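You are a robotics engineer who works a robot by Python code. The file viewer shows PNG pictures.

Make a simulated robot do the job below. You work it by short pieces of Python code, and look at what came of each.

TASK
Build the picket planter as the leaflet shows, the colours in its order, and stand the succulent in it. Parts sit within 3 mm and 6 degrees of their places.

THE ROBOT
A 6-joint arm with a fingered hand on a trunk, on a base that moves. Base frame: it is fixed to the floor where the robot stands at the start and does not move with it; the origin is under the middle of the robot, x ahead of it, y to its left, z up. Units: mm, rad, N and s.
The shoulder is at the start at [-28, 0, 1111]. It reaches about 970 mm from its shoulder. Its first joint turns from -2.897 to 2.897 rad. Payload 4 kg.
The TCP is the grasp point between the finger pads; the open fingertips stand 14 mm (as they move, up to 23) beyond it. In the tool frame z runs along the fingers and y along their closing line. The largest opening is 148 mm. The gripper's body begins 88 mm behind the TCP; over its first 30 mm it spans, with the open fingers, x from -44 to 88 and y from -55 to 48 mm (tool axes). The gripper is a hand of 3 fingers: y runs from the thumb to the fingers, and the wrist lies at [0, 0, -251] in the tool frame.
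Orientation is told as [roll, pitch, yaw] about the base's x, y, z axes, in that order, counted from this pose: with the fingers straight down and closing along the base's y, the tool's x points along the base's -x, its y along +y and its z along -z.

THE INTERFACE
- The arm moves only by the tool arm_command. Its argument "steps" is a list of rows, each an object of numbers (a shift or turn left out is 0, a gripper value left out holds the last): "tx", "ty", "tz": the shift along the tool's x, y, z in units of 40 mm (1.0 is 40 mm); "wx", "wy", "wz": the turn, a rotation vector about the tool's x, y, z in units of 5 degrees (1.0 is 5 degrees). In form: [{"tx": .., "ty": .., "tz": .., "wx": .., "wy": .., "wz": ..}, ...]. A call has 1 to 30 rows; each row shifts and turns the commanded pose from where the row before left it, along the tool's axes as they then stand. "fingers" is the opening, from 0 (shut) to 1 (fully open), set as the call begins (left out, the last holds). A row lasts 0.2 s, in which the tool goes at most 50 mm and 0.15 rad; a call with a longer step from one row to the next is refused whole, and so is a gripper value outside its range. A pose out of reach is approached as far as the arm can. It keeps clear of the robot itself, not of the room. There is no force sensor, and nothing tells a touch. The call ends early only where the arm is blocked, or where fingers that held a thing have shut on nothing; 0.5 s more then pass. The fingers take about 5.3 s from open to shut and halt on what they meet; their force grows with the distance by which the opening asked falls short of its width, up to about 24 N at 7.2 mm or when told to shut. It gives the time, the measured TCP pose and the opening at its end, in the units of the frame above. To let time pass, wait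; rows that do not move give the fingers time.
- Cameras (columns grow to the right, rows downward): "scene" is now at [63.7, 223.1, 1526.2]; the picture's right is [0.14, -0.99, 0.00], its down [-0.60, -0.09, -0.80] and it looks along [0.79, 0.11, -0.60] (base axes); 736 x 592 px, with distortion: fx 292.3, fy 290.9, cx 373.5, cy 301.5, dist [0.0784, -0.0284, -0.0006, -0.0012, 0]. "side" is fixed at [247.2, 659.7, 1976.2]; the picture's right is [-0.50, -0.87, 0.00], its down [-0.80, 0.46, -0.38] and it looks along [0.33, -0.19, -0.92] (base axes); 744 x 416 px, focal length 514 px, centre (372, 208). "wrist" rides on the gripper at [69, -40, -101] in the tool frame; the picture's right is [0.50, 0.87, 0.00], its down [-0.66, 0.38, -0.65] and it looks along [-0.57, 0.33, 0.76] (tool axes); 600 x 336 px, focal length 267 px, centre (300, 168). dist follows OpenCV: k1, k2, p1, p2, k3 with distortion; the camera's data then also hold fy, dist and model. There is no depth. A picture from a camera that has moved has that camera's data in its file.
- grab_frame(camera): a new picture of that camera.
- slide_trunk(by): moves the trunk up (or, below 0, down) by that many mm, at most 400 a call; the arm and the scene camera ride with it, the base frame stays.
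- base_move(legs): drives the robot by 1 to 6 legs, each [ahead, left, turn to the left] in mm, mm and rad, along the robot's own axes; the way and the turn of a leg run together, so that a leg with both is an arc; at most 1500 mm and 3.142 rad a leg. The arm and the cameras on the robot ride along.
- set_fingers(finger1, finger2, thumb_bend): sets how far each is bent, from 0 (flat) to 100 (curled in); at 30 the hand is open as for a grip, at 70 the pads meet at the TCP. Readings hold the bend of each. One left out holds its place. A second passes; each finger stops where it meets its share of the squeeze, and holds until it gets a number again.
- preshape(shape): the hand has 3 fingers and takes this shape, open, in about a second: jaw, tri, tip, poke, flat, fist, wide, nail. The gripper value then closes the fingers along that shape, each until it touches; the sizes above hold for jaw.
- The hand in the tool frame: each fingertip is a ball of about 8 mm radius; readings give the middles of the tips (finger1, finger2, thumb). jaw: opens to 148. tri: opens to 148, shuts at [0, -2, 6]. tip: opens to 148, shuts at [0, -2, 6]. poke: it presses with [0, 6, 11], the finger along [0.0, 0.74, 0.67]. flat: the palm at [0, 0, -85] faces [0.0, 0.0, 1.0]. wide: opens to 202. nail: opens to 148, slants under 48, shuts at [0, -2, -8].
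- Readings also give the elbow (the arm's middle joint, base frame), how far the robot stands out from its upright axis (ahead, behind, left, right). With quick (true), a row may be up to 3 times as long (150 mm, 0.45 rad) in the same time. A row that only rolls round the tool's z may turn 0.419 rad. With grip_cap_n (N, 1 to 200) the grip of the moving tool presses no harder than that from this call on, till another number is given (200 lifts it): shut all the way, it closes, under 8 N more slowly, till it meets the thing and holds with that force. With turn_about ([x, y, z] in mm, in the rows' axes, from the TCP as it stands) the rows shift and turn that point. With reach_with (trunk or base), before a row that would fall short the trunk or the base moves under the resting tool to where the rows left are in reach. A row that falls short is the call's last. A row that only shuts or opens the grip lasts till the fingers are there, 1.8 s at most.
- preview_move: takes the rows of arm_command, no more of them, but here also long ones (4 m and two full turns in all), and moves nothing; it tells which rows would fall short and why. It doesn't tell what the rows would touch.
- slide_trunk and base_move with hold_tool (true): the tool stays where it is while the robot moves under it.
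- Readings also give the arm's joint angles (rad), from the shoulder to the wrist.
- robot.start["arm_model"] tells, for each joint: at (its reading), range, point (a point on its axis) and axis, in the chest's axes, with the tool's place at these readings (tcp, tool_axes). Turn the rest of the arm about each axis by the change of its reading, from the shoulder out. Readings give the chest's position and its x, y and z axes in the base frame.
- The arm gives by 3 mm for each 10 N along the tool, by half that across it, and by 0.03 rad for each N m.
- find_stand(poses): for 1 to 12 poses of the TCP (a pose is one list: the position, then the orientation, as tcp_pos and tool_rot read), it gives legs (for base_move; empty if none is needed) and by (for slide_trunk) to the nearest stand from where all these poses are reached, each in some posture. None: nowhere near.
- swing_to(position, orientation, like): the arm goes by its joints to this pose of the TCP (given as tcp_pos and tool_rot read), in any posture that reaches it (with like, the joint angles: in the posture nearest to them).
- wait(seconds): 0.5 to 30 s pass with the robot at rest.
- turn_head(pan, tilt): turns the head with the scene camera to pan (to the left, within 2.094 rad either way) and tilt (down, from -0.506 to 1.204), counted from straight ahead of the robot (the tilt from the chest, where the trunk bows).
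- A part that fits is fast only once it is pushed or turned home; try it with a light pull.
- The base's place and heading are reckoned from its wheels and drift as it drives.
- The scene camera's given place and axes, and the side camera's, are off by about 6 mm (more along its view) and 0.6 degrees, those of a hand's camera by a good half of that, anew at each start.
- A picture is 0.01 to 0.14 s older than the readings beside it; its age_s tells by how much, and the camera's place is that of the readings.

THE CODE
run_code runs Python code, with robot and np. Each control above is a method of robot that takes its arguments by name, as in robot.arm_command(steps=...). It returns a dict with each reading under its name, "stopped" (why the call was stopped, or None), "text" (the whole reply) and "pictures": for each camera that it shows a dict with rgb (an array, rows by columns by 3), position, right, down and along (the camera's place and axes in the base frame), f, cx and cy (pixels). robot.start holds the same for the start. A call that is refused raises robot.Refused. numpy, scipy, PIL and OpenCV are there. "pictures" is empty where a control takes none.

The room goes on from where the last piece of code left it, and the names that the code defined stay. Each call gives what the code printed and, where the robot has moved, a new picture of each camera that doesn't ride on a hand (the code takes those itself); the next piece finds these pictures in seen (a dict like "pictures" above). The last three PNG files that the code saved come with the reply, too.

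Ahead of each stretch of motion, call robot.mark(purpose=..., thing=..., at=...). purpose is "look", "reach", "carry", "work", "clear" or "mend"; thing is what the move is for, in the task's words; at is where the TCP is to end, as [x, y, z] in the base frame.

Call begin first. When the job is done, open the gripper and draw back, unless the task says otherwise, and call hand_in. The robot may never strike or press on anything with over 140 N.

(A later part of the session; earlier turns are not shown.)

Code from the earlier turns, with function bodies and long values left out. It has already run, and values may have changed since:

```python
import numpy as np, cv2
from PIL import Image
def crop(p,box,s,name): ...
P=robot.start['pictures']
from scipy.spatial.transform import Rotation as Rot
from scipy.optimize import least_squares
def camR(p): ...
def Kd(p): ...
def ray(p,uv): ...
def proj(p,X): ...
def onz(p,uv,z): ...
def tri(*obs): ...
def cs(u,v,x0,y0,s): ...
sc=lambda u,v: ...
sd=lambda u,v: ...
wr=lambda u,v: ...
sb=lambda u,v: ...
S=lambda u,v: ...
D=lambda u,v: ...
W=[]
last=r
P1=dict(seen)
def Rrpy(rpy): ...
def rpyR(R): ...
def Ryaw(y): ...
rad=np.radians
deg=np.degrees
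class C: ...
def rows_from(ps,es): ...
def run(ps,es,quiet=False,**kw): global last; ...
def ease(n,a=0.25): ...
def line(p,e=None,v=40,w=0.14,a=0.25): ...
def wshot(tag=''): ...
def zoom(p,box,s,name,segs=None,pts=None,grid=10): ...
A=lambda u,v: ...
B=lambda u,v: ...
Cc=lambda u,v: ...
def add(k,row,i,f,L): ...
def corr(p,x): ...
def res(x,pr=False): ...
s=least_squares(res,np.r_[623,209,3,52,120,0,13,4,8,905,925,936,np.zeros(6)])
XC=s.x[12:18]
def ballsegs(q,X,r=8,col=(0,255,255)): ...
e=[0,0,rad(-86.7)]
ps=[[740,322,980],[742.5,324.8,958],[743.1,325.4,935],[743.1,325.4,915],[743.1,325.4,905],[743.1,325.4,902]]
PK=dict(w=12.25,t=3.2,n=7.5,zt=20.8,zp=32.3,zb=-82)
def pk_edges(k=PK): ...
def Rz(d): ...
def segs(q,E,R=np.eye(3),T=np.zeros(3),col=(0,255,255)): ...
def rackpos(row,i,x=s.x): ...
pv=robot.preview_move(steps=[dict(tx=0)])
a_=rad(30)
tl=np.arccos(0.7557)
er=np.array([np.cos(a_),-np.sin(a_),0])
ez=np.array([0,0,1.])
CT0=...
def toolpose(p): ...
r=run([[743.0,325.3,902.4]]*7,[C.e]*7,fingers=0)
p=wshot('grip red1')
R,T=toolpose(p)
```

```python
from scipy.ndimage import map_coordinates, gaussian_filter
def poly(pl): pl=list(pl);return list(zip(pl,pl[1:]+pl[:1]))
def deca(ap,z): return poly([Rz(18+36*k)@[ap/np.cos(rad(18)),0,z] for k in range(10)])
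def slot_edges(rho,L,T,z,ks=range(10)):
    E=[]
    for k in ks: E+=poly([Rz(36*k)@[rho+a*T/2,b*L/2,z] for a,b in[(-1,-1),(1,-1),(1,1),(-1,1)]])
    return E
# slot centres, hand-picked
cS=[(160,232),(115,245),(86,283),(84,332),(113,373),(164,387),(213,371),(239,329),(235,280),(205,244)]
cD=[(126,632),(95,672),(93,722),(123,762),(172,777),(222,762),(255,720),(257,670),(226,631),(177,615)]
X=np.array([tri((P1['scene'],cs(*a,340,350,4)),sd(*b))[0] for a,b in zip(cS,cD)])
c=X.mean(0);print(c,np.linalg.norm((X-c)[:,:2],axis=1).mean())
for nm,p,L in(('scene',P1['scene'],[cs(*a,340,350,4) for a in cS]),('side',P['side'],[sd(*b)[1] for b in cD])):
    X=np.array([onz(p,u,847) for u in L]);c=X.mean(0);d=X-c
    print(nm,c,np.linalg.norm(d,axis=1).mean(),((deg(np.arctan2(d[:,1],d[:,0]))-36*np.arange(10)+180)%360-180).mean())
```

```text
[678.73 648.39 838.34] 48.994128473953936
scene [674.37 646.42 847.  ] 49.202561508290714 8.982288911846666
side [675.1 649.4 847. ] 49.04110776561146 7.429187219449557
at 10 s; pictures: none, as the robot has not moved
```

```python
def curve(wp,rr=45):
    wp=[np.array(w,float) for w in wp];out=[wp[0]]
    rr=[rr]*len(wp) if np.isscalar(rr) else [0]+list(rr)+[0]
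    for i in range(1,len(wp)-1):
        a,b,c=wp[i-1:i+2];la=np.linalg.norm(a-b);lc=np.linalg.norm(c-b)
        p0=b+(a-b)/la*min(rr[i],la*(0.5 if i>1 else 0.8));p2=b+(c-b)/lc*min(rr[i],lc*(0.5 if i<len(wp)-2 else 0.9))
        out+=[(1-t)**2*p0+2*t*(1-t)*b+t*t*p2 for t in np.linspace(0,1,12)]
    out.append(wp[-1]);out=np.array(out);sl=np.r_[0,np.cumsum(np.linalg.norm(np.diff(out,axis=0),axis=1))]
    ss=np.linspace(0,sl[-1],600);return ss,np.array([np.interp(ss,sl,out[:,k]) for k in range(3)]).T
def path(wp,e=None,rr=45,v=46,v0=8,v1=8,acc=12,w=0.14,turn=(0,0)):
    """rounded path; the hand turns between turn[0] mm after the start and turn[1] mm before the end"""
    e=C.e.copy() if e is None else np.array(e,float)
    ss,X=curve([C.p]+list(wp),rr);L=ss[-1]
    u=np.clip((ss-turn[0])/(L-turn[0]-turn[1]),0,1);u=np.interp(u,np.linspace(0,1,201),np.r_[0,ease(200,0.15)])
    E=C.e+(e-C.e)*u[:,None]
    vv=np.minimum(v,np.minimum(np.sqrt(v0**2+2*acc*ss),np.sqrt(v1**2+2*acc*(L-ss))))
    dt=np.maximum(np.diff(ss)/vv[1:],np.linalg.norm(np.diff(E,axis=0),axis=1)/w);t=np.r_[0,np.cumsum(dt)]
    n=int(np.ceil(t[-1]));tt=np.arange(1,n+1)/n*t[-1]
    f=lambda M:np.array([np.interp(tt,t,M[:,k]) for k in range(3)]).T
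    return f(X),f(E)
ps,es=path([[743,325.3,1045],[722,600,1040],[724,660,975]],[0,0,rad(-82)],rr=[35,60],v0=4,turn=(60,10))
print(len(ps),ps.round(0).tolist(),robot.preview_move(steps=rows_from(ps,es))['text'])
robot.mark(purpose="carry",thing="red picket",at=[724,660,905])
r=run(ps,es);print(r['fingertips'],r['bend'])
p=wshot('over slot0');R,T=toolpose(p);print(T,deg(rpyR(R)))
crop(p,(0,0,600,336),2.5,'c.png');zoom(p,(130,0,380,230),5,'a.png');
```

```text
14 [[743.0, 325.0, 913.0], [743.0, 325.0, 934.0], [743.0, 325.0, 967.0], [743.0, 325.0, 1009.0], [741.0, 347.0, 1043.0], [738.0, 391.0, 1044.0], [735.0, 435.0, 1043.0], [731.0, 479.0, 1042.0], [728.0, 524.0, 1041.0], [725.0, 567.0, 1038.0], [723.0, 608.0, 1023.0], [723.0, 635.0, 1001.0], [724.0, 651.0, 984.0], [724.0, 660.0, 975.0]] every row is in reach
fingertips at the last pose, as now bent (base frame): [[728.0, 667.0, 972.0], [729.0, 657.0, 972.0], [712.0, 659.0, 970.0]]
t 13.4 tcp [722.7, 661.1, 975.1] err [-1.3  1.1  0.1] rot err deg [-0.32  0.24  0.3 ] gap 9.7 stopped None
[[6.3, 4.0, 4.2], [-6.2, 3.7, 4.8], [0.0, -12.0, 5.3]] [71.0, 71.0, 67.0]
[723.08 661.63 975.16] [ -0.15  -0.13 -81.9 ]
at 13 s; pictures: scene, side, c.png, a.png
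```

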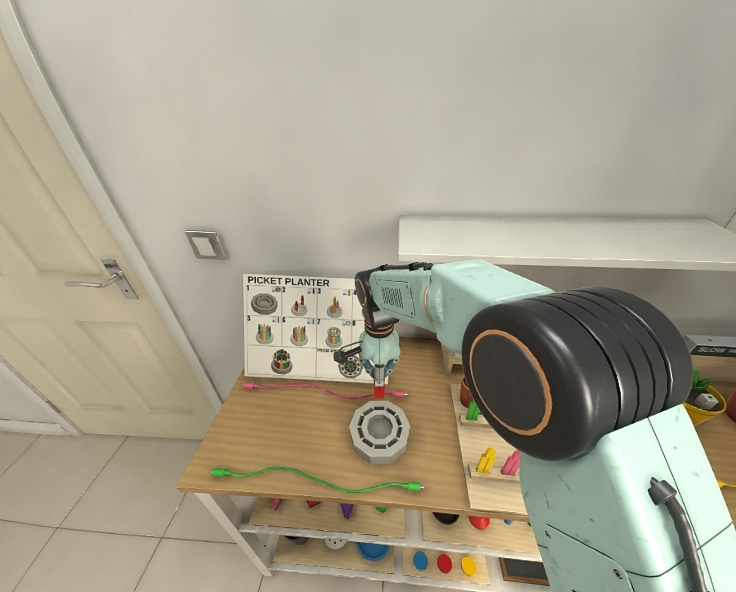

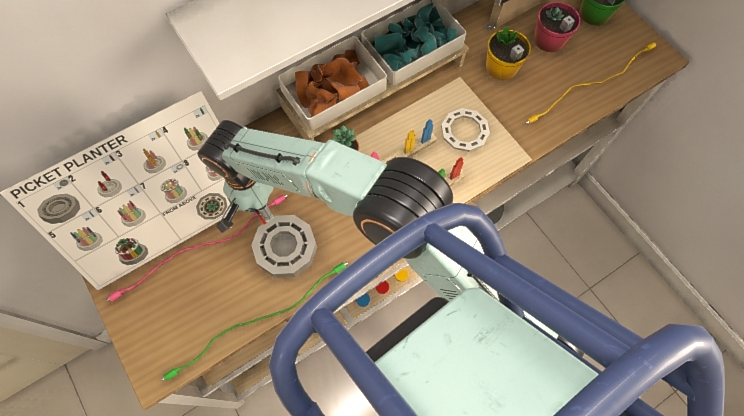

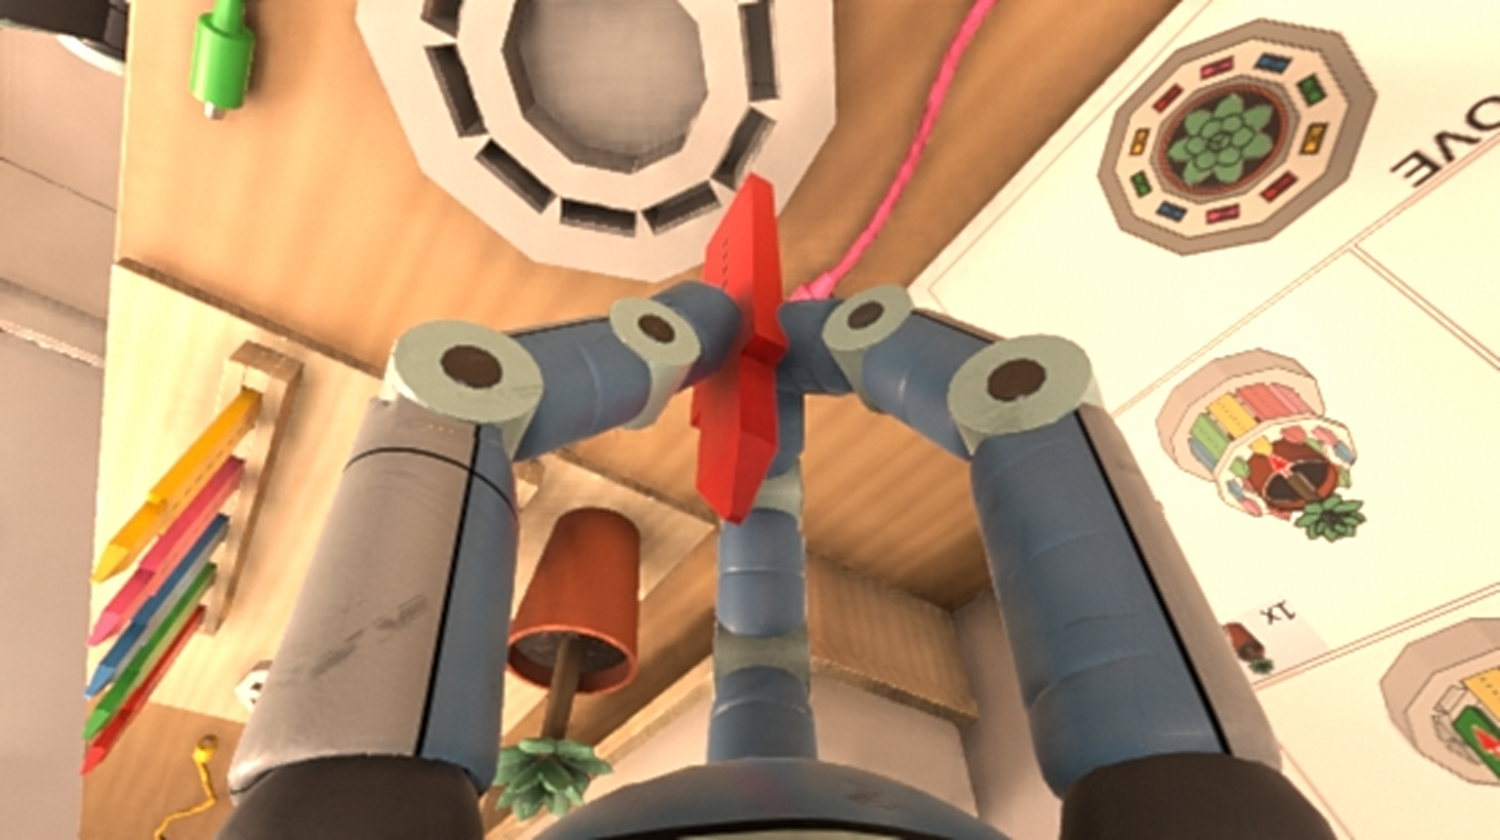

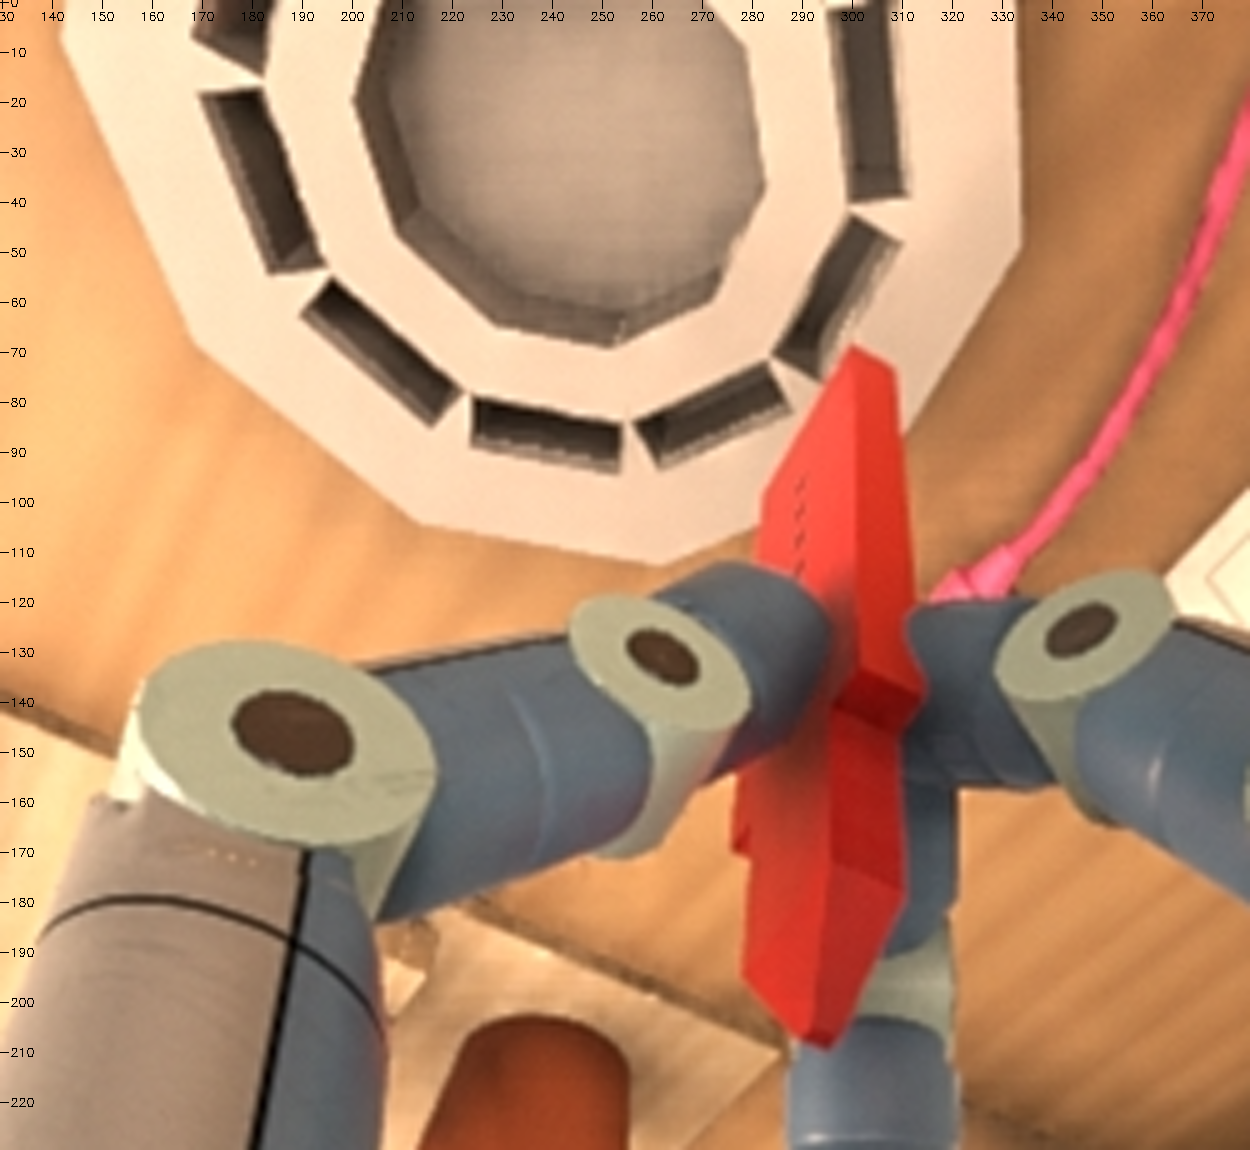

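```python
def pj(q,X):
    c=(np.asarray(X)-q['position'])@np.array([q['right'],q['down'],q['along']]).T
    if 'dist' in q: return proj(q,np.asarray(X).reshape(-1,3)).reshape(c.shape[:-1]+(2,))
    return c[...,:2]/c[...,2:]*q['f']+[q['cx'],q['cy']]
def find_edges(img,U,rng=3,step=1.5,mask=None,pol=None,thr=6,trim=1.5):
    """U: n x 2 x 2 projected edges -> (edge index, point) measurements"""
    I=[];Q=[];offs=np.arange(-rng-1,rng+1.01,0.25);H,Wd=img.shape[:2]
    for i,(a,b) in enumerate(U):
        L=np.linalg.norm(b-a)
        if L<2*trim+0.5 or L>900: continue
        d=(b-a)/L;n=np.array([-d[1],d[0]]);ts=np.linspace(trim,L-trim,max(2,int((L-2*trim)/step)))
        c=a+ts[:,None]*d;ok=(c[:,0]>3)&(c[:,0]<Wd-4)&(c[:,1]>3)&(c[:,1]<H-4);c=c[ok]
        if mask is not None and len(c): c=c[~mask[c[:,1].round().astype(int),c[:,0].round().astype(int)]]
        if not len(c): continue
        pr=0
        for k in(-.8,0,.8):
            S=c[:,None]+offs[None,:,None]*n+k*d
            pr=pr+np.stack([map_coordinates(img[...,ch],[S[...,1],S[...,0]],order=1,mode='nearest') for ch in range(img.shape[2])],-1)/3
        g=pr[:,6:]-pr[:,:-6];o=offs[3:-3]
        g=np.linalg.norm(g,axis=-1) if pol is None or pol[i]==0 else np.maximum(0,pol[i]*g.mean(-1)*1.7)
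        for cc,gg in zip(c,g):
            j=np.argmax(gg*np.exp(-o**2/(2*(rng*0.9)**2)))
            while 0<j<len(o)-1 and max(gg[j-1],gg[j+1])>gg[j]: j+=1 if gg[j+1]>gg[j-1] else -1
            if gg[j]<thr or j<2 or j>len(o)-3: continue
            sl=slice(max(0,j-4),j+5);wt=np.maximum(0,gg[sl]-0.7*gg[j]);I.append(i);Q.append(cc+n*(wt@o[sl])/wt.sum())
    return np.array(I,int),np.array(Q).reshape(-1,2)
def edist(U,I,Q):
    a=U[I,0];d=U[I,1]-a;d/=np.linalg.norm(d,axis=1)[:,None];return (Q-a)[:,1]*d[:,0]-(Q-a)[:,0]*d[:,1]
def efit(fU,x0,sig,img,rngs=(4,2.5,1.5),xp=None,**kw):
    x=np.array(x0,float);xp=x.copy() if xp is None else np.array(xp,float);sig=np.array(sig,float);img=img.astype(float)
    for rg in rngs:
        I,Q=find_edges(img,fU(x),rg,**kw)
        def f(z):
            d=edist(fU(xp+z*sig),I,Q)/0.6
            return np.r_[np.sign(d)*np.sqrt(np.log1p((d/(rg/2))**2))*(rg/2),z]
        s=least_squares(f,(x-xp)/sig);x=xp+s.x*sig
    d=edist(fU(x),I,Q)
    return x,np.sqrt(np.diag(np.linalg.inv(s.jac.T@s.jac)))*sig,np.median(np.abs(d)),Q
M_=np.array([[0,1,0],[1,0,0],[0,0,-1.]])  # picket axes in the tool frame
def held_edges(d):
    w,t,n,zt,zp,zb,tp,np_=d
    return np.array([((-t,w,zb),(-t,w,0)),((t,w,zb),(t,w,0)),((-t,w,zb),(t,w,zb)),((-t,-w,zb),(-t,w,zb)),((-t,-w,zb),(-t,-w,zb+16)),((-t,-w,-8),(-t,-w,0)),
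      ((-t,w,0),(t,w,0)),((t,w,0),(t,n,0)),((-t,w,0),(-t,n,0)),((-t,n,0),(t,n,0)),((-t,n,0),(-t,n,zt)),((t,n,0),(t,n,zt)),((-t,-n,5),(-t,-n,zt)),
      ((t,n,zt),(tp,np_,zp)),((-t,n,zt),(-tp,np_,zp)),((-t,-n,zt),(-tp,-np_,zp)),((-t,n,zt),(t,n,zt))],float)
def held_pose(x): return Rot.from_rotvec(rad(x[3:6])).as_matrix()@M_,np.array(x[:3])
def heldU(x,d=None):
    R,T=held_pose(x);return pj(corr(CT0,XC),held_edges(x[6:] if d is None else d)@R.T+T)
p=W[-1]
x,sg,md,Q=efit(heldU,[0,-4,-3.3,0,0,0,12.25,3.2,7.5,20.8,32.3,-75,.8,.8],[1,2,2,3,3,5,.3,.3,.3,.5,.1,5,.5,.5],p['rgb'],rngs=(5,3,2,1.5))
print(x,sg,md,sep='\n');HX=x
R,T=toolpose(p);q=corr(p,XC)
def base_edges(d):
    rho,L,Tt,ao,ai=d;return np.array(slot_edges(rho,L,Tt,0)+deca(ao,0)+deca(ai,0))
Z=lambda u,v:cs(u,v,130,0,5)
cen=np.array([onz(q,Z(*u),843) for u in[(836,298),(716,415),(547,435),(381,355),(262,183)]])
def rb(x): return np.array([np.r_[x[:2],843]+Rz(x[2]-36*k)@[x[3],0,0]-cen[k] for k in range(5)]).ravel()
b0=least_squares(rb,[675,655,8,49]).x;print(b0)
def baseU(x,q=None,d=None): return pj(q,base_edges(x[6:] if d is None else d)@(Rot.from_rotvec(rad([x[4],x[5],0])).as_matrix()@Rz(x[3])).T+x[:3])
HM=np.zeros((336,600),np.uint8)
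cv2.fillPoly(HM,[np.array([(88,336),(88,305),(143,155),(158,130),(180,124),(204,128),(240,122),(250,115),(276,107),(278,96),(298,64),(312,71),(317,116),(340,115),(358,110),(368,119),(395,131),(425,130),(440,145),(450,175),(518,305),(518,336)])],1);HM=HM>0
xb,sg,md,Q2=efit(lambda x:baseU(x,q),[b0[0],b0[1],843,b0[2],0,0,b0[3],27.5,9.5,72,31],[5,5,.01,3,.4,.4,3,2,2,5,5],p['rgb'],rngs=(5,3,2,1.5),mask=HM)
print(xb,sg,md,sep='\n')
zoom(p,(130,0,380,230),5,'a.png',[tuple(u) for u in np.r_[heldU(x),baseU(xb,q)]],pts=np.r_[Q,Q2]);
```

```text
[  0.06  -4.43  -4.41  -0.22  -1.24   0.48  12.32   3.48   7.45  20.88  32.3  -78.41   1.19   0.66]
[0.61 0.33 0.89 0.3  0.49 0.35 0.17 0.05 0.12 0.28 0.1  2.21 0.11 0.27]
0.13628029792478058
[671.34 650.38   9.11  50.05]
[671.78 650.   843.     8.7    0.01  -0.05  49.64  27.58  10.44  72.34  31.18]
[0.06 0.06 0.01 0.09 0.16 0.17 0.05 0.13 0.08 0.07 0.06]
0.07662091872144217
at 13 s; pictures: a.png
```

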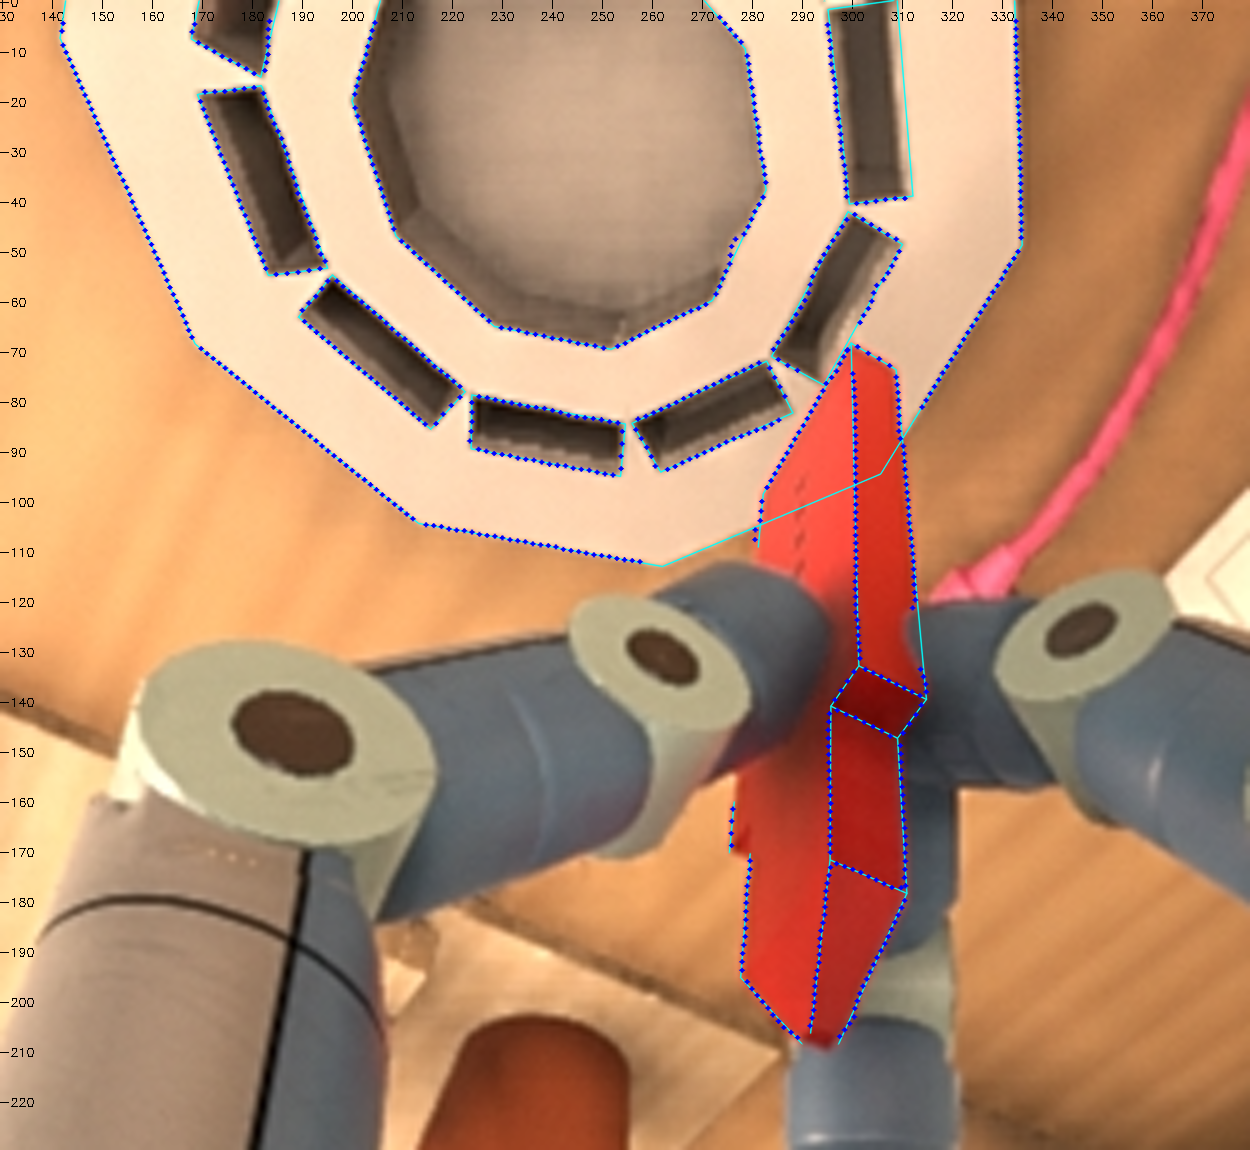

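```python
BX=xb.copy()
def slot_xy(k,B=None):
    B=BX if B is None else B;return np.r_[B[:2],B[2]]+Rz(B[3]+36*k)@[B[6],0,0]
e=np.array([0,0,rad(BX[3]-90+0.3)])
tgt=slot_xy(0)+[0,0,12]-Rrpy(e)@[-0.8,-4.1,73]
C.p=C.p+[-0.6,0.8,0]
print(tgt)
r=run(*path([tgt+[0,0,15],tgt],e,v0=8,v1=3,acc=6))
p=wshot('near slot0');R,T=toolpose(p);print(T-C.p,deg(rpyR(R)));q=corr(p,XC)
xb2,sg,md,Q2=efit(lambda x:baseU(x,q,BX[6:]),BX[:6],[5,5,5,3,.4,.4],p['rgb'],rngs=(5,3,2,1.5),mask=HM)
print(xb2,sg,md,sep='\n')
x,sg,md,Q=efit(heldU,HX,[1,2,2,3,3,5,.3,.3,.3,.5,.1,5,.5,.5],p['rgb'],rngs=(3,2,1.5))
print(x,sg,md,sep='\n')
zoom(p,(130,0,380,230),5,'a.png',[tuple(u) for u in np.r_[heldU(x),baseU(xb2,q,BX[6:])]]);
ps_=robot.grab_frame(camera='scene')['pictures']['scene'];pd_=robot.grab_frame(camera='side')['pictures']['side']
zoom(ps_,(340,370,420,470),11,'b.png');zoom(pd_,(235,190,325,285),11,'c.png');
```

```text
[724.78 658.94 928.  ]
t 14.8 tcp [724.5, 659.4, 928.2] err [-0.28  0.46  0.2 ] rot err deg [ 0.32 -0.18 -0.01] gap 9.8 stopped None
[-1.75 -0.81 -0.81] [  0.1    0.32 -81.04]
[670.25 648.51 844.49   8.81  -0.1    0.05]
[0.04 0.05 0.1  0.06 0.11 0.11]
0.10172810657311346
[ -0.06  -4.49  -4.07   0.21  -0.8    0.65  12.29   3.5    7.43  20.83  32.3  -78.36   1.2    0.57]
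[0.61 0.33 0.89 0.3  0.5  0.35 0.17 0.05 0.12 0.28 0.1  2.19 0.11 0.26]
0.11578501596948387
at 15 s; pictures: scene, side, a.png, b.png, c.png
```

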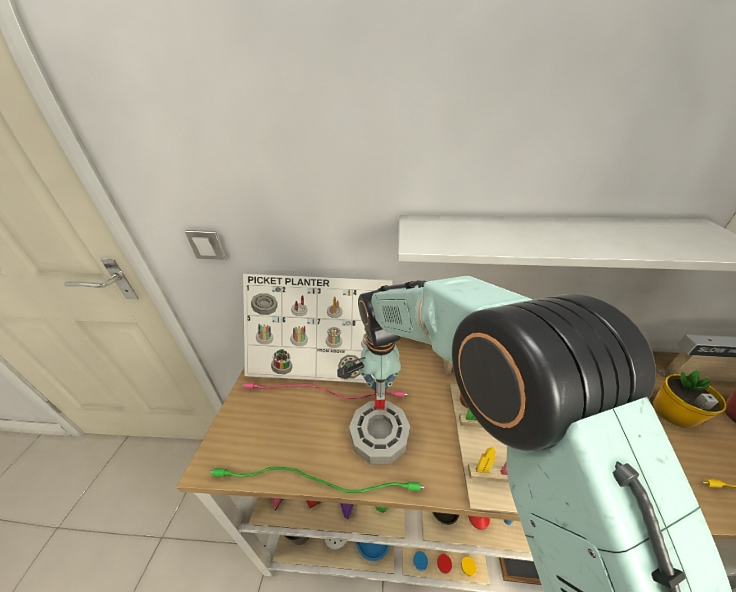

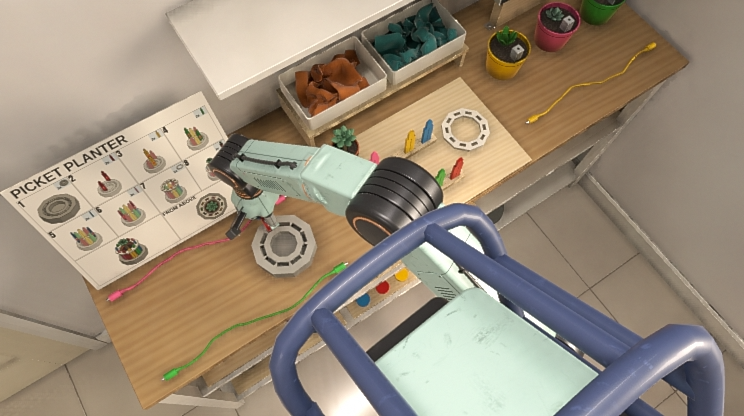

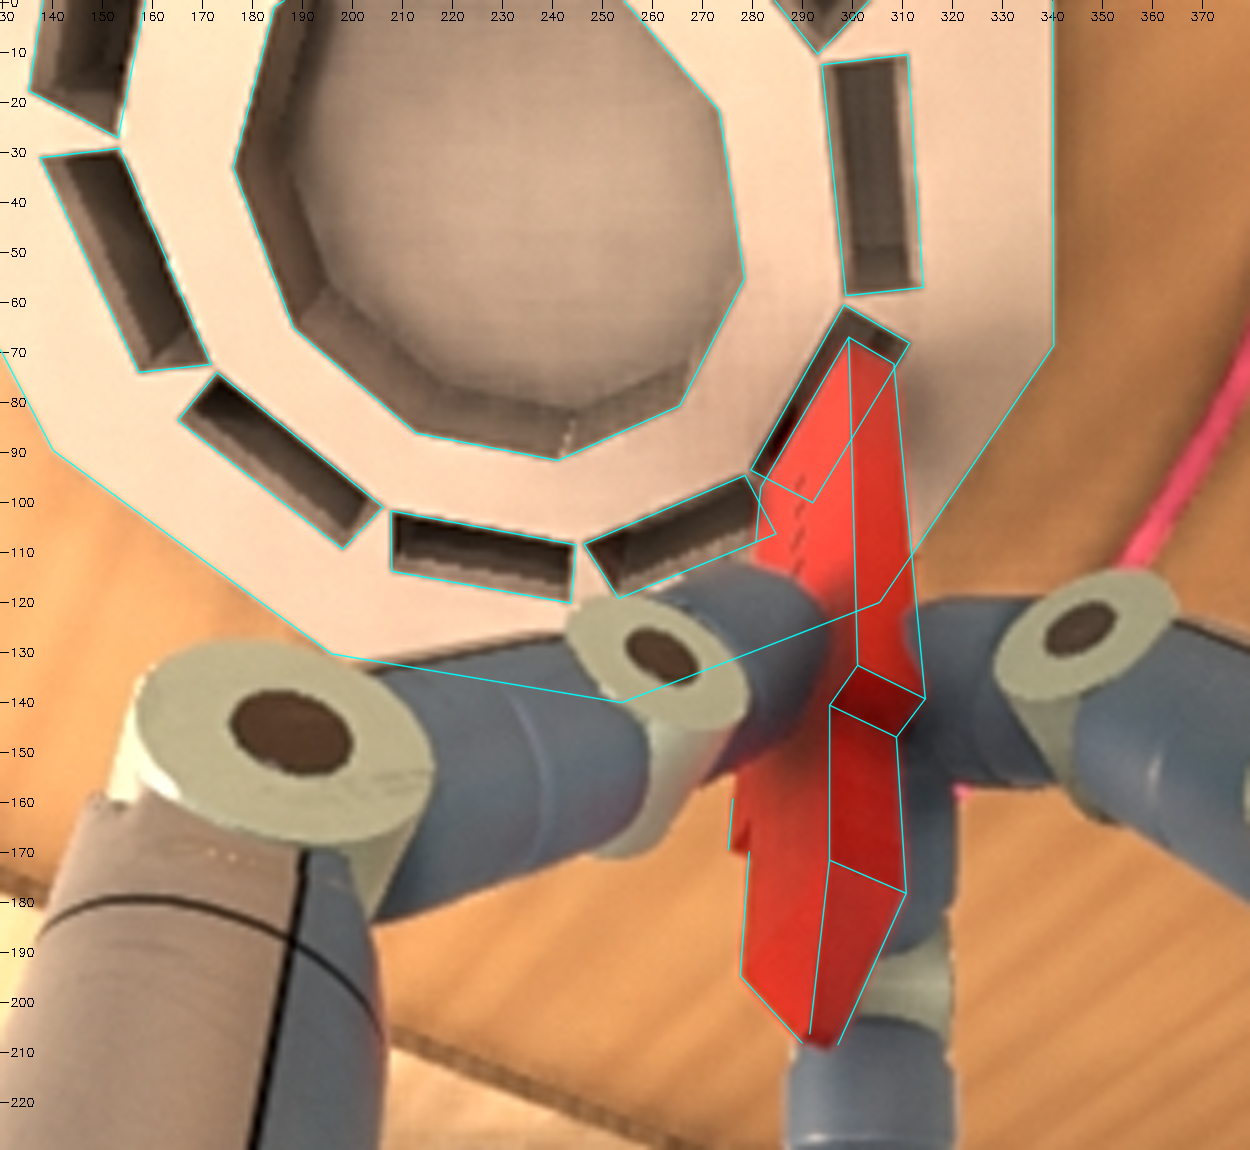

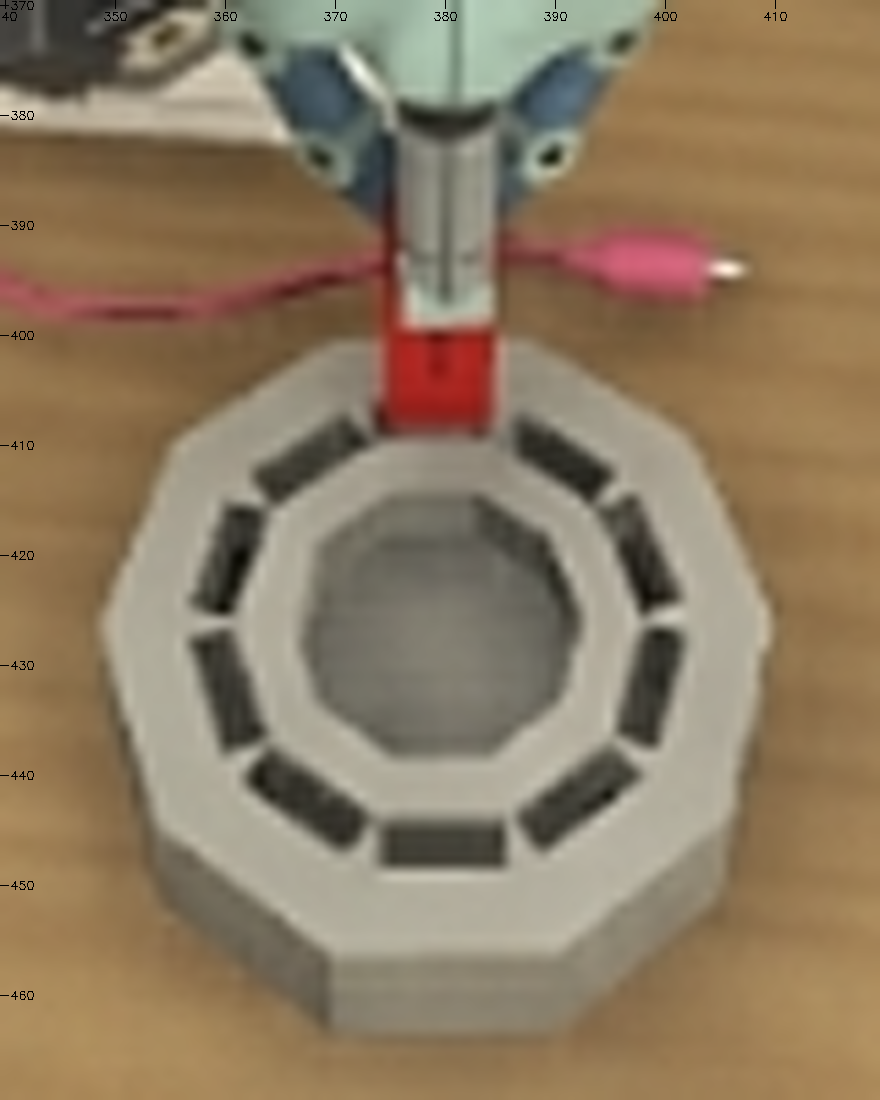

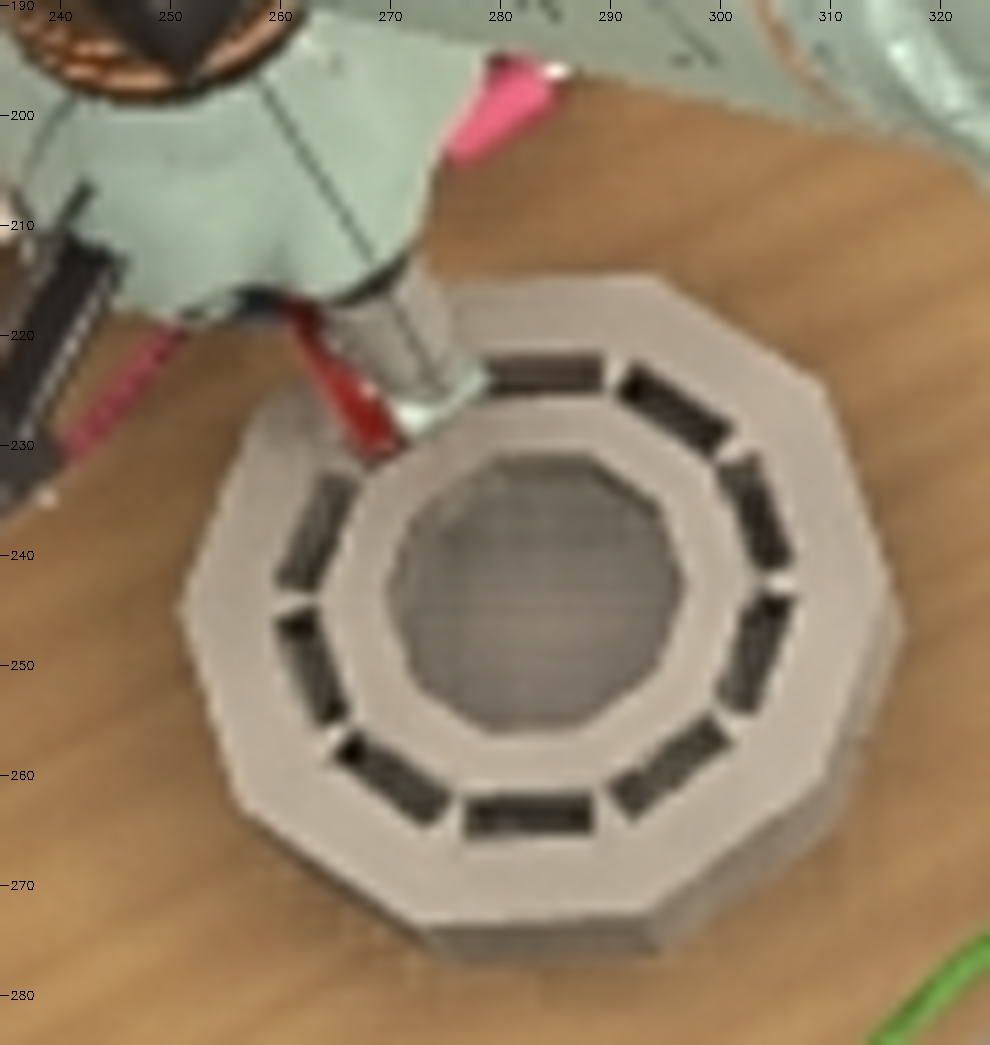

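```python
BD=BX[6:].copy()
def Rb(x): return Rot.from_rotvec(rad([x[4],x[5],0])).as_matrix()@Rz(x[3])
# scene camera relative to the base as seen by the hand camera
xs,sg,md,Q=efit(lambda x:baseU(xb2,corr(ps_,x),BD),np.zeros(6),[6,6,10,.6,.6,.6],ps_['rgb'],rngs=(3,2,1.2),step=1,trim=1.2)
print(xs,md);qs=corr(ps_,xs)
def sU(x):
    Rh,Th=held_pose(x);w,t,zb=x[6],x[7],x[11]
    E=np.array([((-t,w,zb),(-t,w,zb+35)),((-t,-w,zb),(-t,-w,zb+35)),((-t,-w,zb),(-t,w,zb))])
    return pj(qs,(E@Rh.T+Th)@R.T+T)
im=ps_['rgb'].astype(float);red=(im[...,0]-im[...,1])[...,None]
Is,Qs=find_edges(red,sU(x),2,step=1,trim=1.5);Iw,Qw=find_edges(p['rgb'].astype(float),heldU(x),1.5)
print([edist(sU(x),Is,Qs)[Is==k].mean() for k in range(3)])
xp=np.array([0,-4,-3.3,0,0,0,12.25,3.5,7.5,20.8,32.3,-77,1.2,.6]);sig=np.array([1,2,2,3,3,5,.3,.3,.3,.5,.1,8,.5,.5])
s2=least_squares(lambda y:np.r_[edist(heldU(y),Iw,Qw)/.6,edist(sU(y),Is,Qs)/.35,(y-xp)/sig],x,loss='soft_l1')
y=s2.x;print(y,np.sqrt(np.diag(np.linalg.inv(s2.jac.T@s2.jac))),sep='\n')
for yy in(x,y):
    Rh,Th=held_pose(yy);bot=R@(Rh@[0,0,yy[11]]+Th)+T
    print(Rb(xb2).T@(bot-xb2[:3])-[BD[0],0,0],deg(Rot.from_matrix(Rb(xb2).T@R@Rh).as_rotvec()))
zoom(ps_,(340,370,420,470),11,'b.png',[tuple(u) for u in np.r_[sU(y),baseU(xb2,qs,BD)]]);
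```

```text
[ -2.25  -3.13 -15.88   0.08   0.02  -0.02] 0.07746337800133268
[np.float64(0.622140898001265), np.float64(0.9974377850054772), np.float64(-0.8604241140661258)]
[ -1.65  -3.64  -1.96   0.04  -1.12   0.6   12.61   3.58   7.6   21.32  32.31 -81.62   1.37   1.  ]
[0.54 0.28 0.84 0.23 0.39 0.34 0.16 0.04 0.12 0.21 0.1  1.18 0.09 0.22]
[-0.68  0.64  8.46] [-0.39  0.05 -0.51]
[ 0.42 -1.4   3.09] [-0.7  -0.13 -0.45]
at 15 s; pictures: b.png
```

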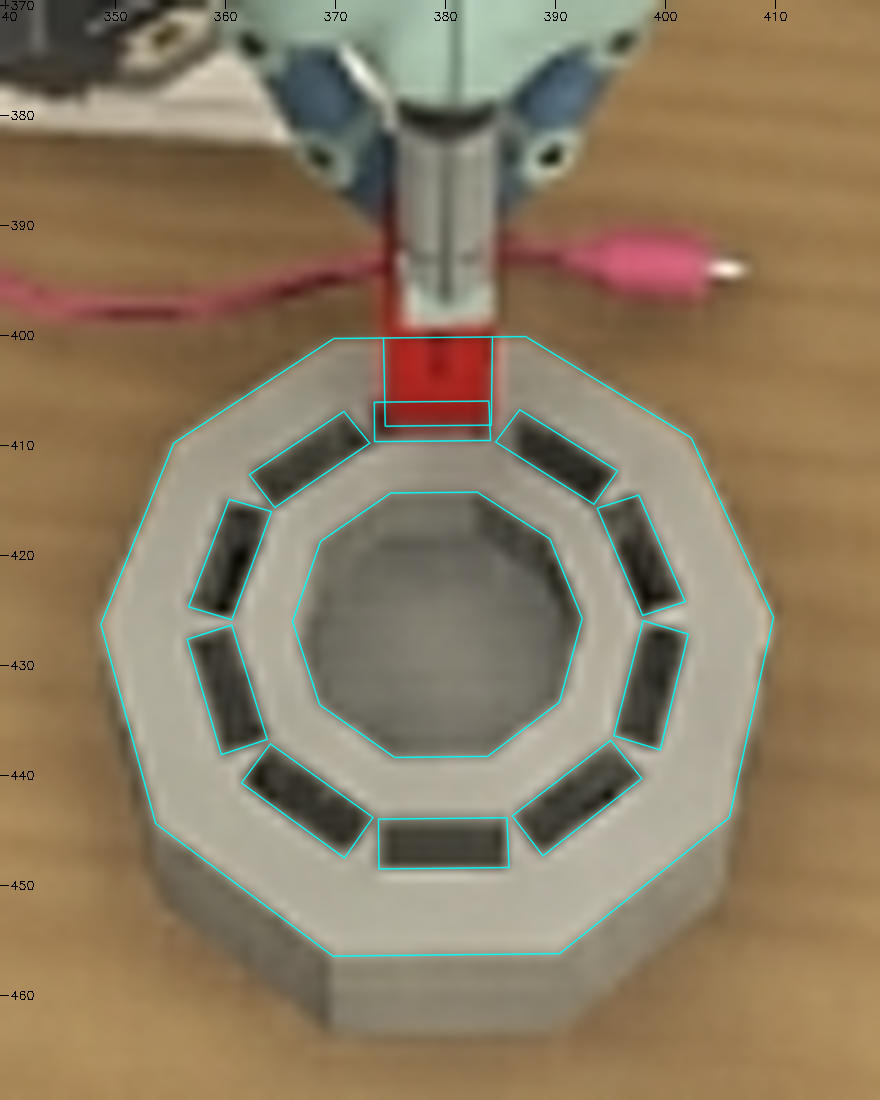

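```python
PD=y[6:].copy();HP=y[:6].copy();BP=xb2.copy()
def measure(tag,k,show=True,mask=None,held=True,inslot=False):
    global HP
    p=wshot(tag);R,T=toolpose(p);q=corr(p,XC);m=HM if mask is None else (HM|mask(q))
    b,sg,md,Q2=efit(lambda x:baseU(x,q,BD),BP,[5,5,5,3,.3,.3],p['rgb'],rngs=(6,4,2.5,1.5),mask=m,xp=np.r_[BP[:4],0,0])
    p['base']=b;U=baseU(b,q,BD);out=dict(b=b,R=R,T=T,p=p)
    print(tag,'| cam tcp-cmd',T-C.p,'base',b,'md %.2f n %d'%(md,len(Q2)))
    if held:
        keep=[i for i in range(17) if not(inslot and i in(2,3,4))];d=PD.copy()
        if inslot: d[5]=-55
        h,sg,md,Q=efit(lambda x:heldU(x,d)[keep],HP,[2,1,3,3,3,5],p['rgb'],rngs=(5,3,2,1.5))
        Rh,Th=held_pose(h);Rs=Rb(b)@Rz(36*k);bot=R@(Rh@[0,0,PD[5]]+Th)+T
        off=Rs.T@(bot-b[:3])-[BD[0],0,0];ro=deg(Rot.from_matrix(Rs.T@R@Rh).as_rotvec())
        print('   held',h,'md %.2f'%md,'foot off (rad,tan,up)',off,'rot',ro)
        p['held']=h;out.update(h=h,off=off,ro=ro,Rs=Rs);U=np.r_[U,heldU(h,PD)]
    if show: zoom(p,(110,0,400,230),4,'a.png' if show is True else show,[tuple(u) for u in U])
    return out
t0=C.p+Rz(8.8)@[-0.4,1.4,0]
r=run([t0+[0,0,-d] for d in(0.5,2,6,11,15,17)],[C.e]*6)
m=measure('in slot0',0,inslot=True);print(r['fingertips'])
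```

```text
t 16.5 tcp [724.8, 659.3, 911.5] err [ 0.63 -0.96  0.5 ] rot err deg [ 0.32 -0.18 -0.01] gap 9.8 stopped None
in slot0 | cam tcp-cmd [-0.03  1.24 -0.2 ] base [671.8  650.79 844.97   8.78   0.02   0.13] md 0.12 n 659
   held [-1.57 -3.56 -2.    0.21 -0.98  0.29] md 0.13 foot off (rad,tan,up) [ -0.02   0.13 -13.69] rot [-0.64  0.03 -0.12]
[[6.3, 4.0, 4.2], [-6.2, 3.7, 4.8], [0.4, -11.4, 5.3]]
at 16 s; pictures: scene, side, a.png
```

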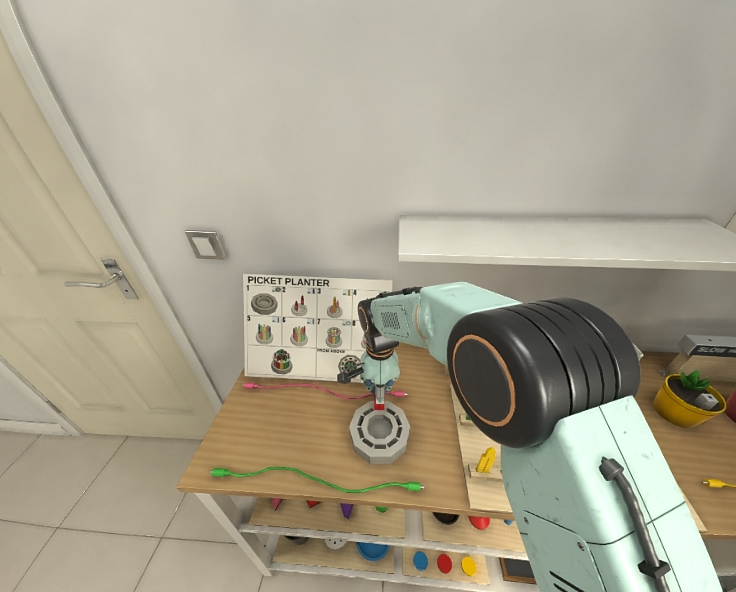

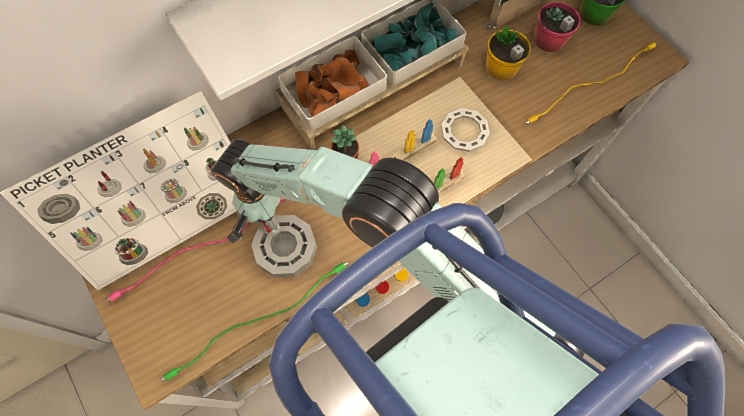

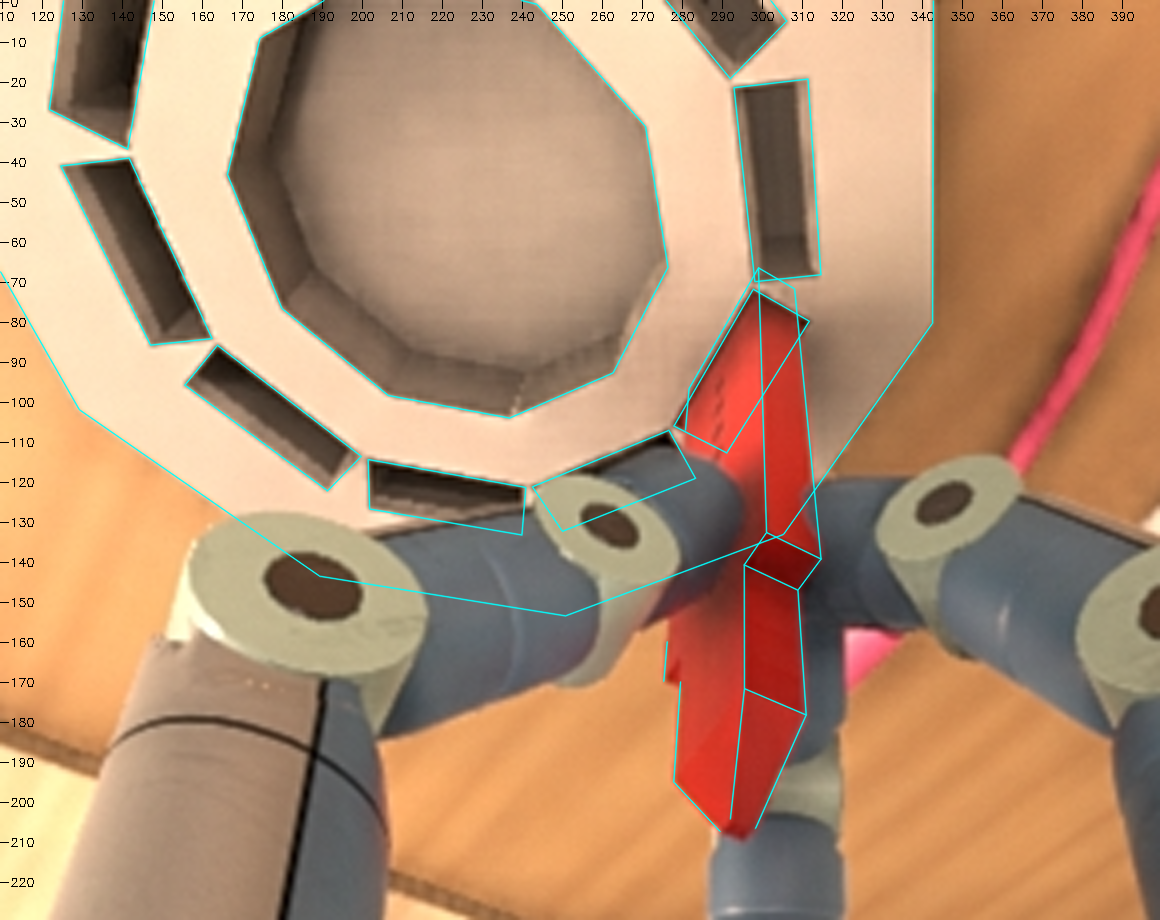

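```python
BP=m['b'].copy()
robot.mark(purpose="work",thing="red picket",at=[724,660,900])
t0=C.p.copy()
r=run([t0+[0,0,-d] for d in(3,7,10,12)],[C.e]*4)
m=measure('press slot0',0,inslot=True);print(r['fingertips'])
```

```text
t 17.8 tcp [723.1, 660.4, 906.7] err [-1.07  0.14  7.7 ] rot err deg [ 0.04 -0.23 -0.07] gap 11.1 stopped None
press slot0 | cam tcp-cmd [0.73 0.01 7.2 ] base [672.67 649.78 844.62   8.78  -0.02   0.14] md 0.16 n 658
   held [-1.66 -2.85 -3.77  0.72 -0.35  0.18] md 0.14 foot off (rad,tan,up) [ -0.13   0.3  -16.15] rot [-0.3   0.48  0.  ]
[[4.8, 5.3, 2.9], [-5.5, 5.9, 2.8], [0.3, -11.9, 4.2]]
at 18 s; pictures: scene, side, a.png
```

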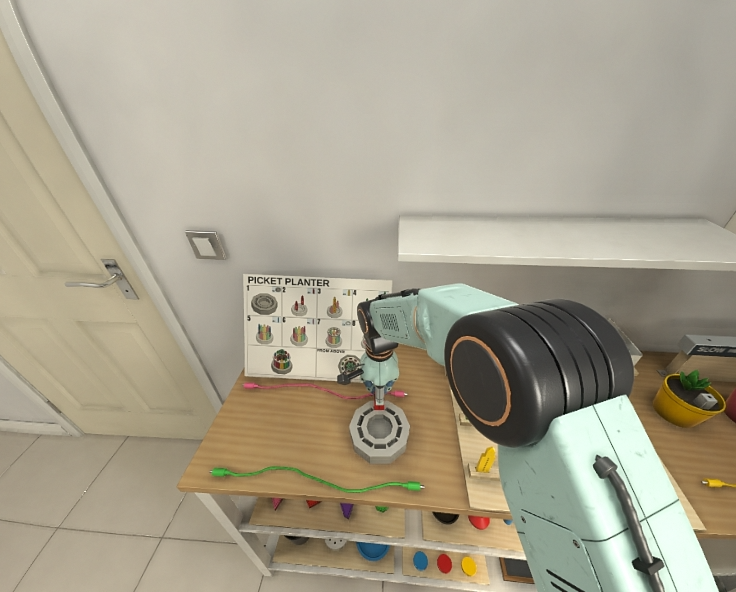

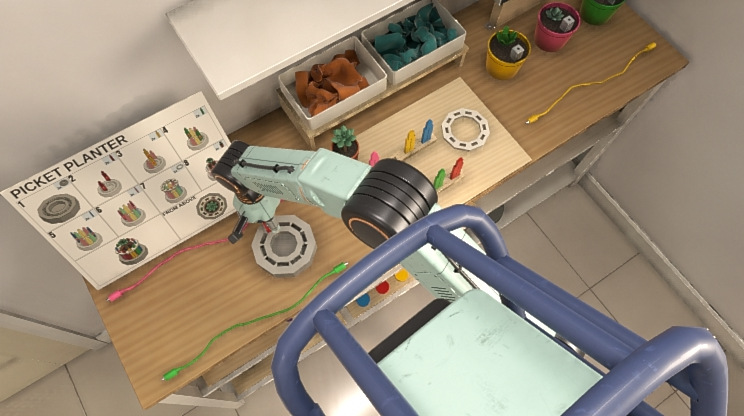

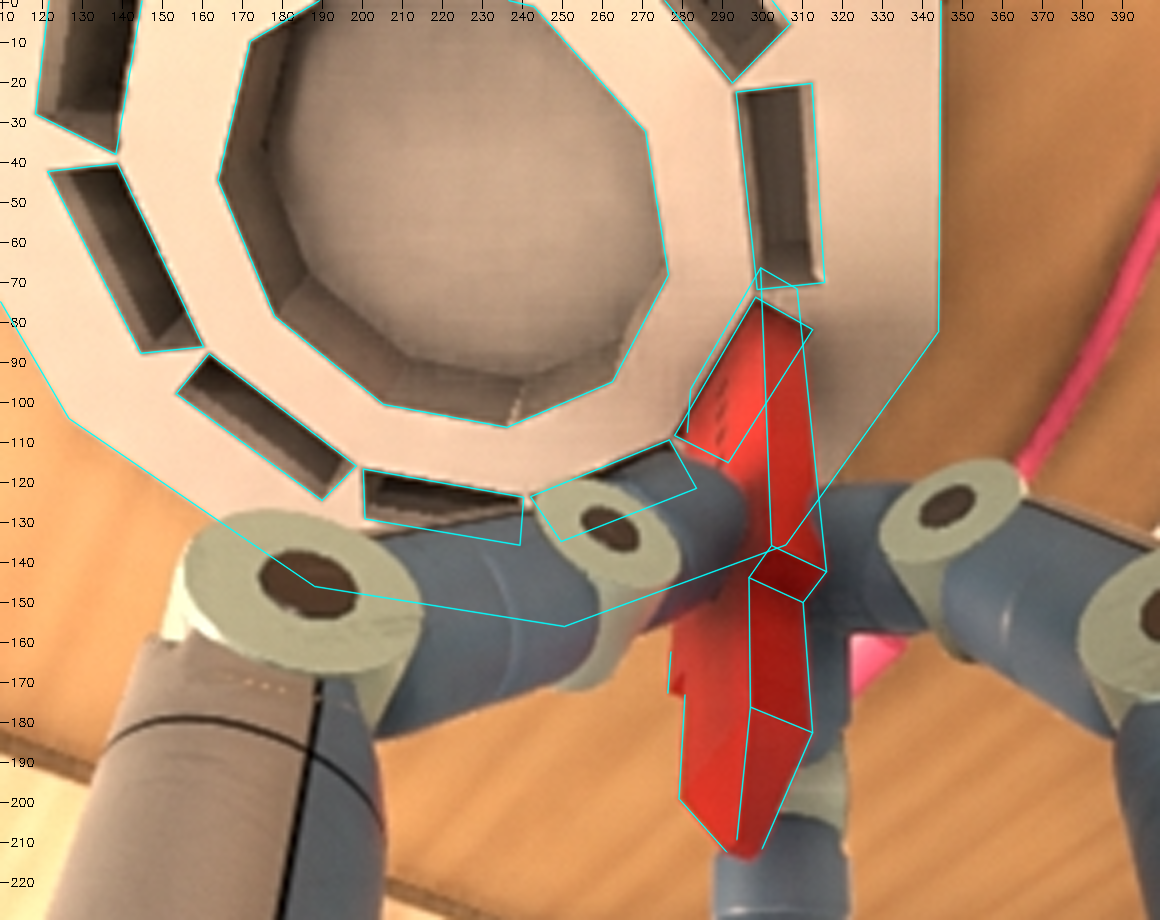

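```python
p=W[-1];q=corr(p,XC);b=p['base']
av=np.mean([robot.grab_frame(camera='wrist')['pictures']['wrist']['rgb'].astype(float) for i in range(6)],0)
en=np.clip((av-30)*2.2,0,255).astype(np.uint8)
sg_=[]
for dz,col in((16,(0,255,255)),(22,(255,255,0))):
    sg_+=segs(q,np.array(slot_edges(BD[0],26.4,8,-dz,[1])),Rb(b),b[:3],col)
c1=zoom(en,(280,10,330,85),12,None);c2=zoom(en,(280,10,330,85),12,None,sg_)
Image.fromarray(np.hstack([c1,c2])).save('a.png')
zoom(en,(110,0,300,130),7,'b.png',segs(q,np.array(deca(BD[4]-2,-16)),Rb(b),b[:3]));
print((Rb(b)@Rz(36)).T@(q['position']-b[:3]))
```

```text
[ 50.76  50.11 162.91]
at 18 s; pictures: a.png, b.png
```

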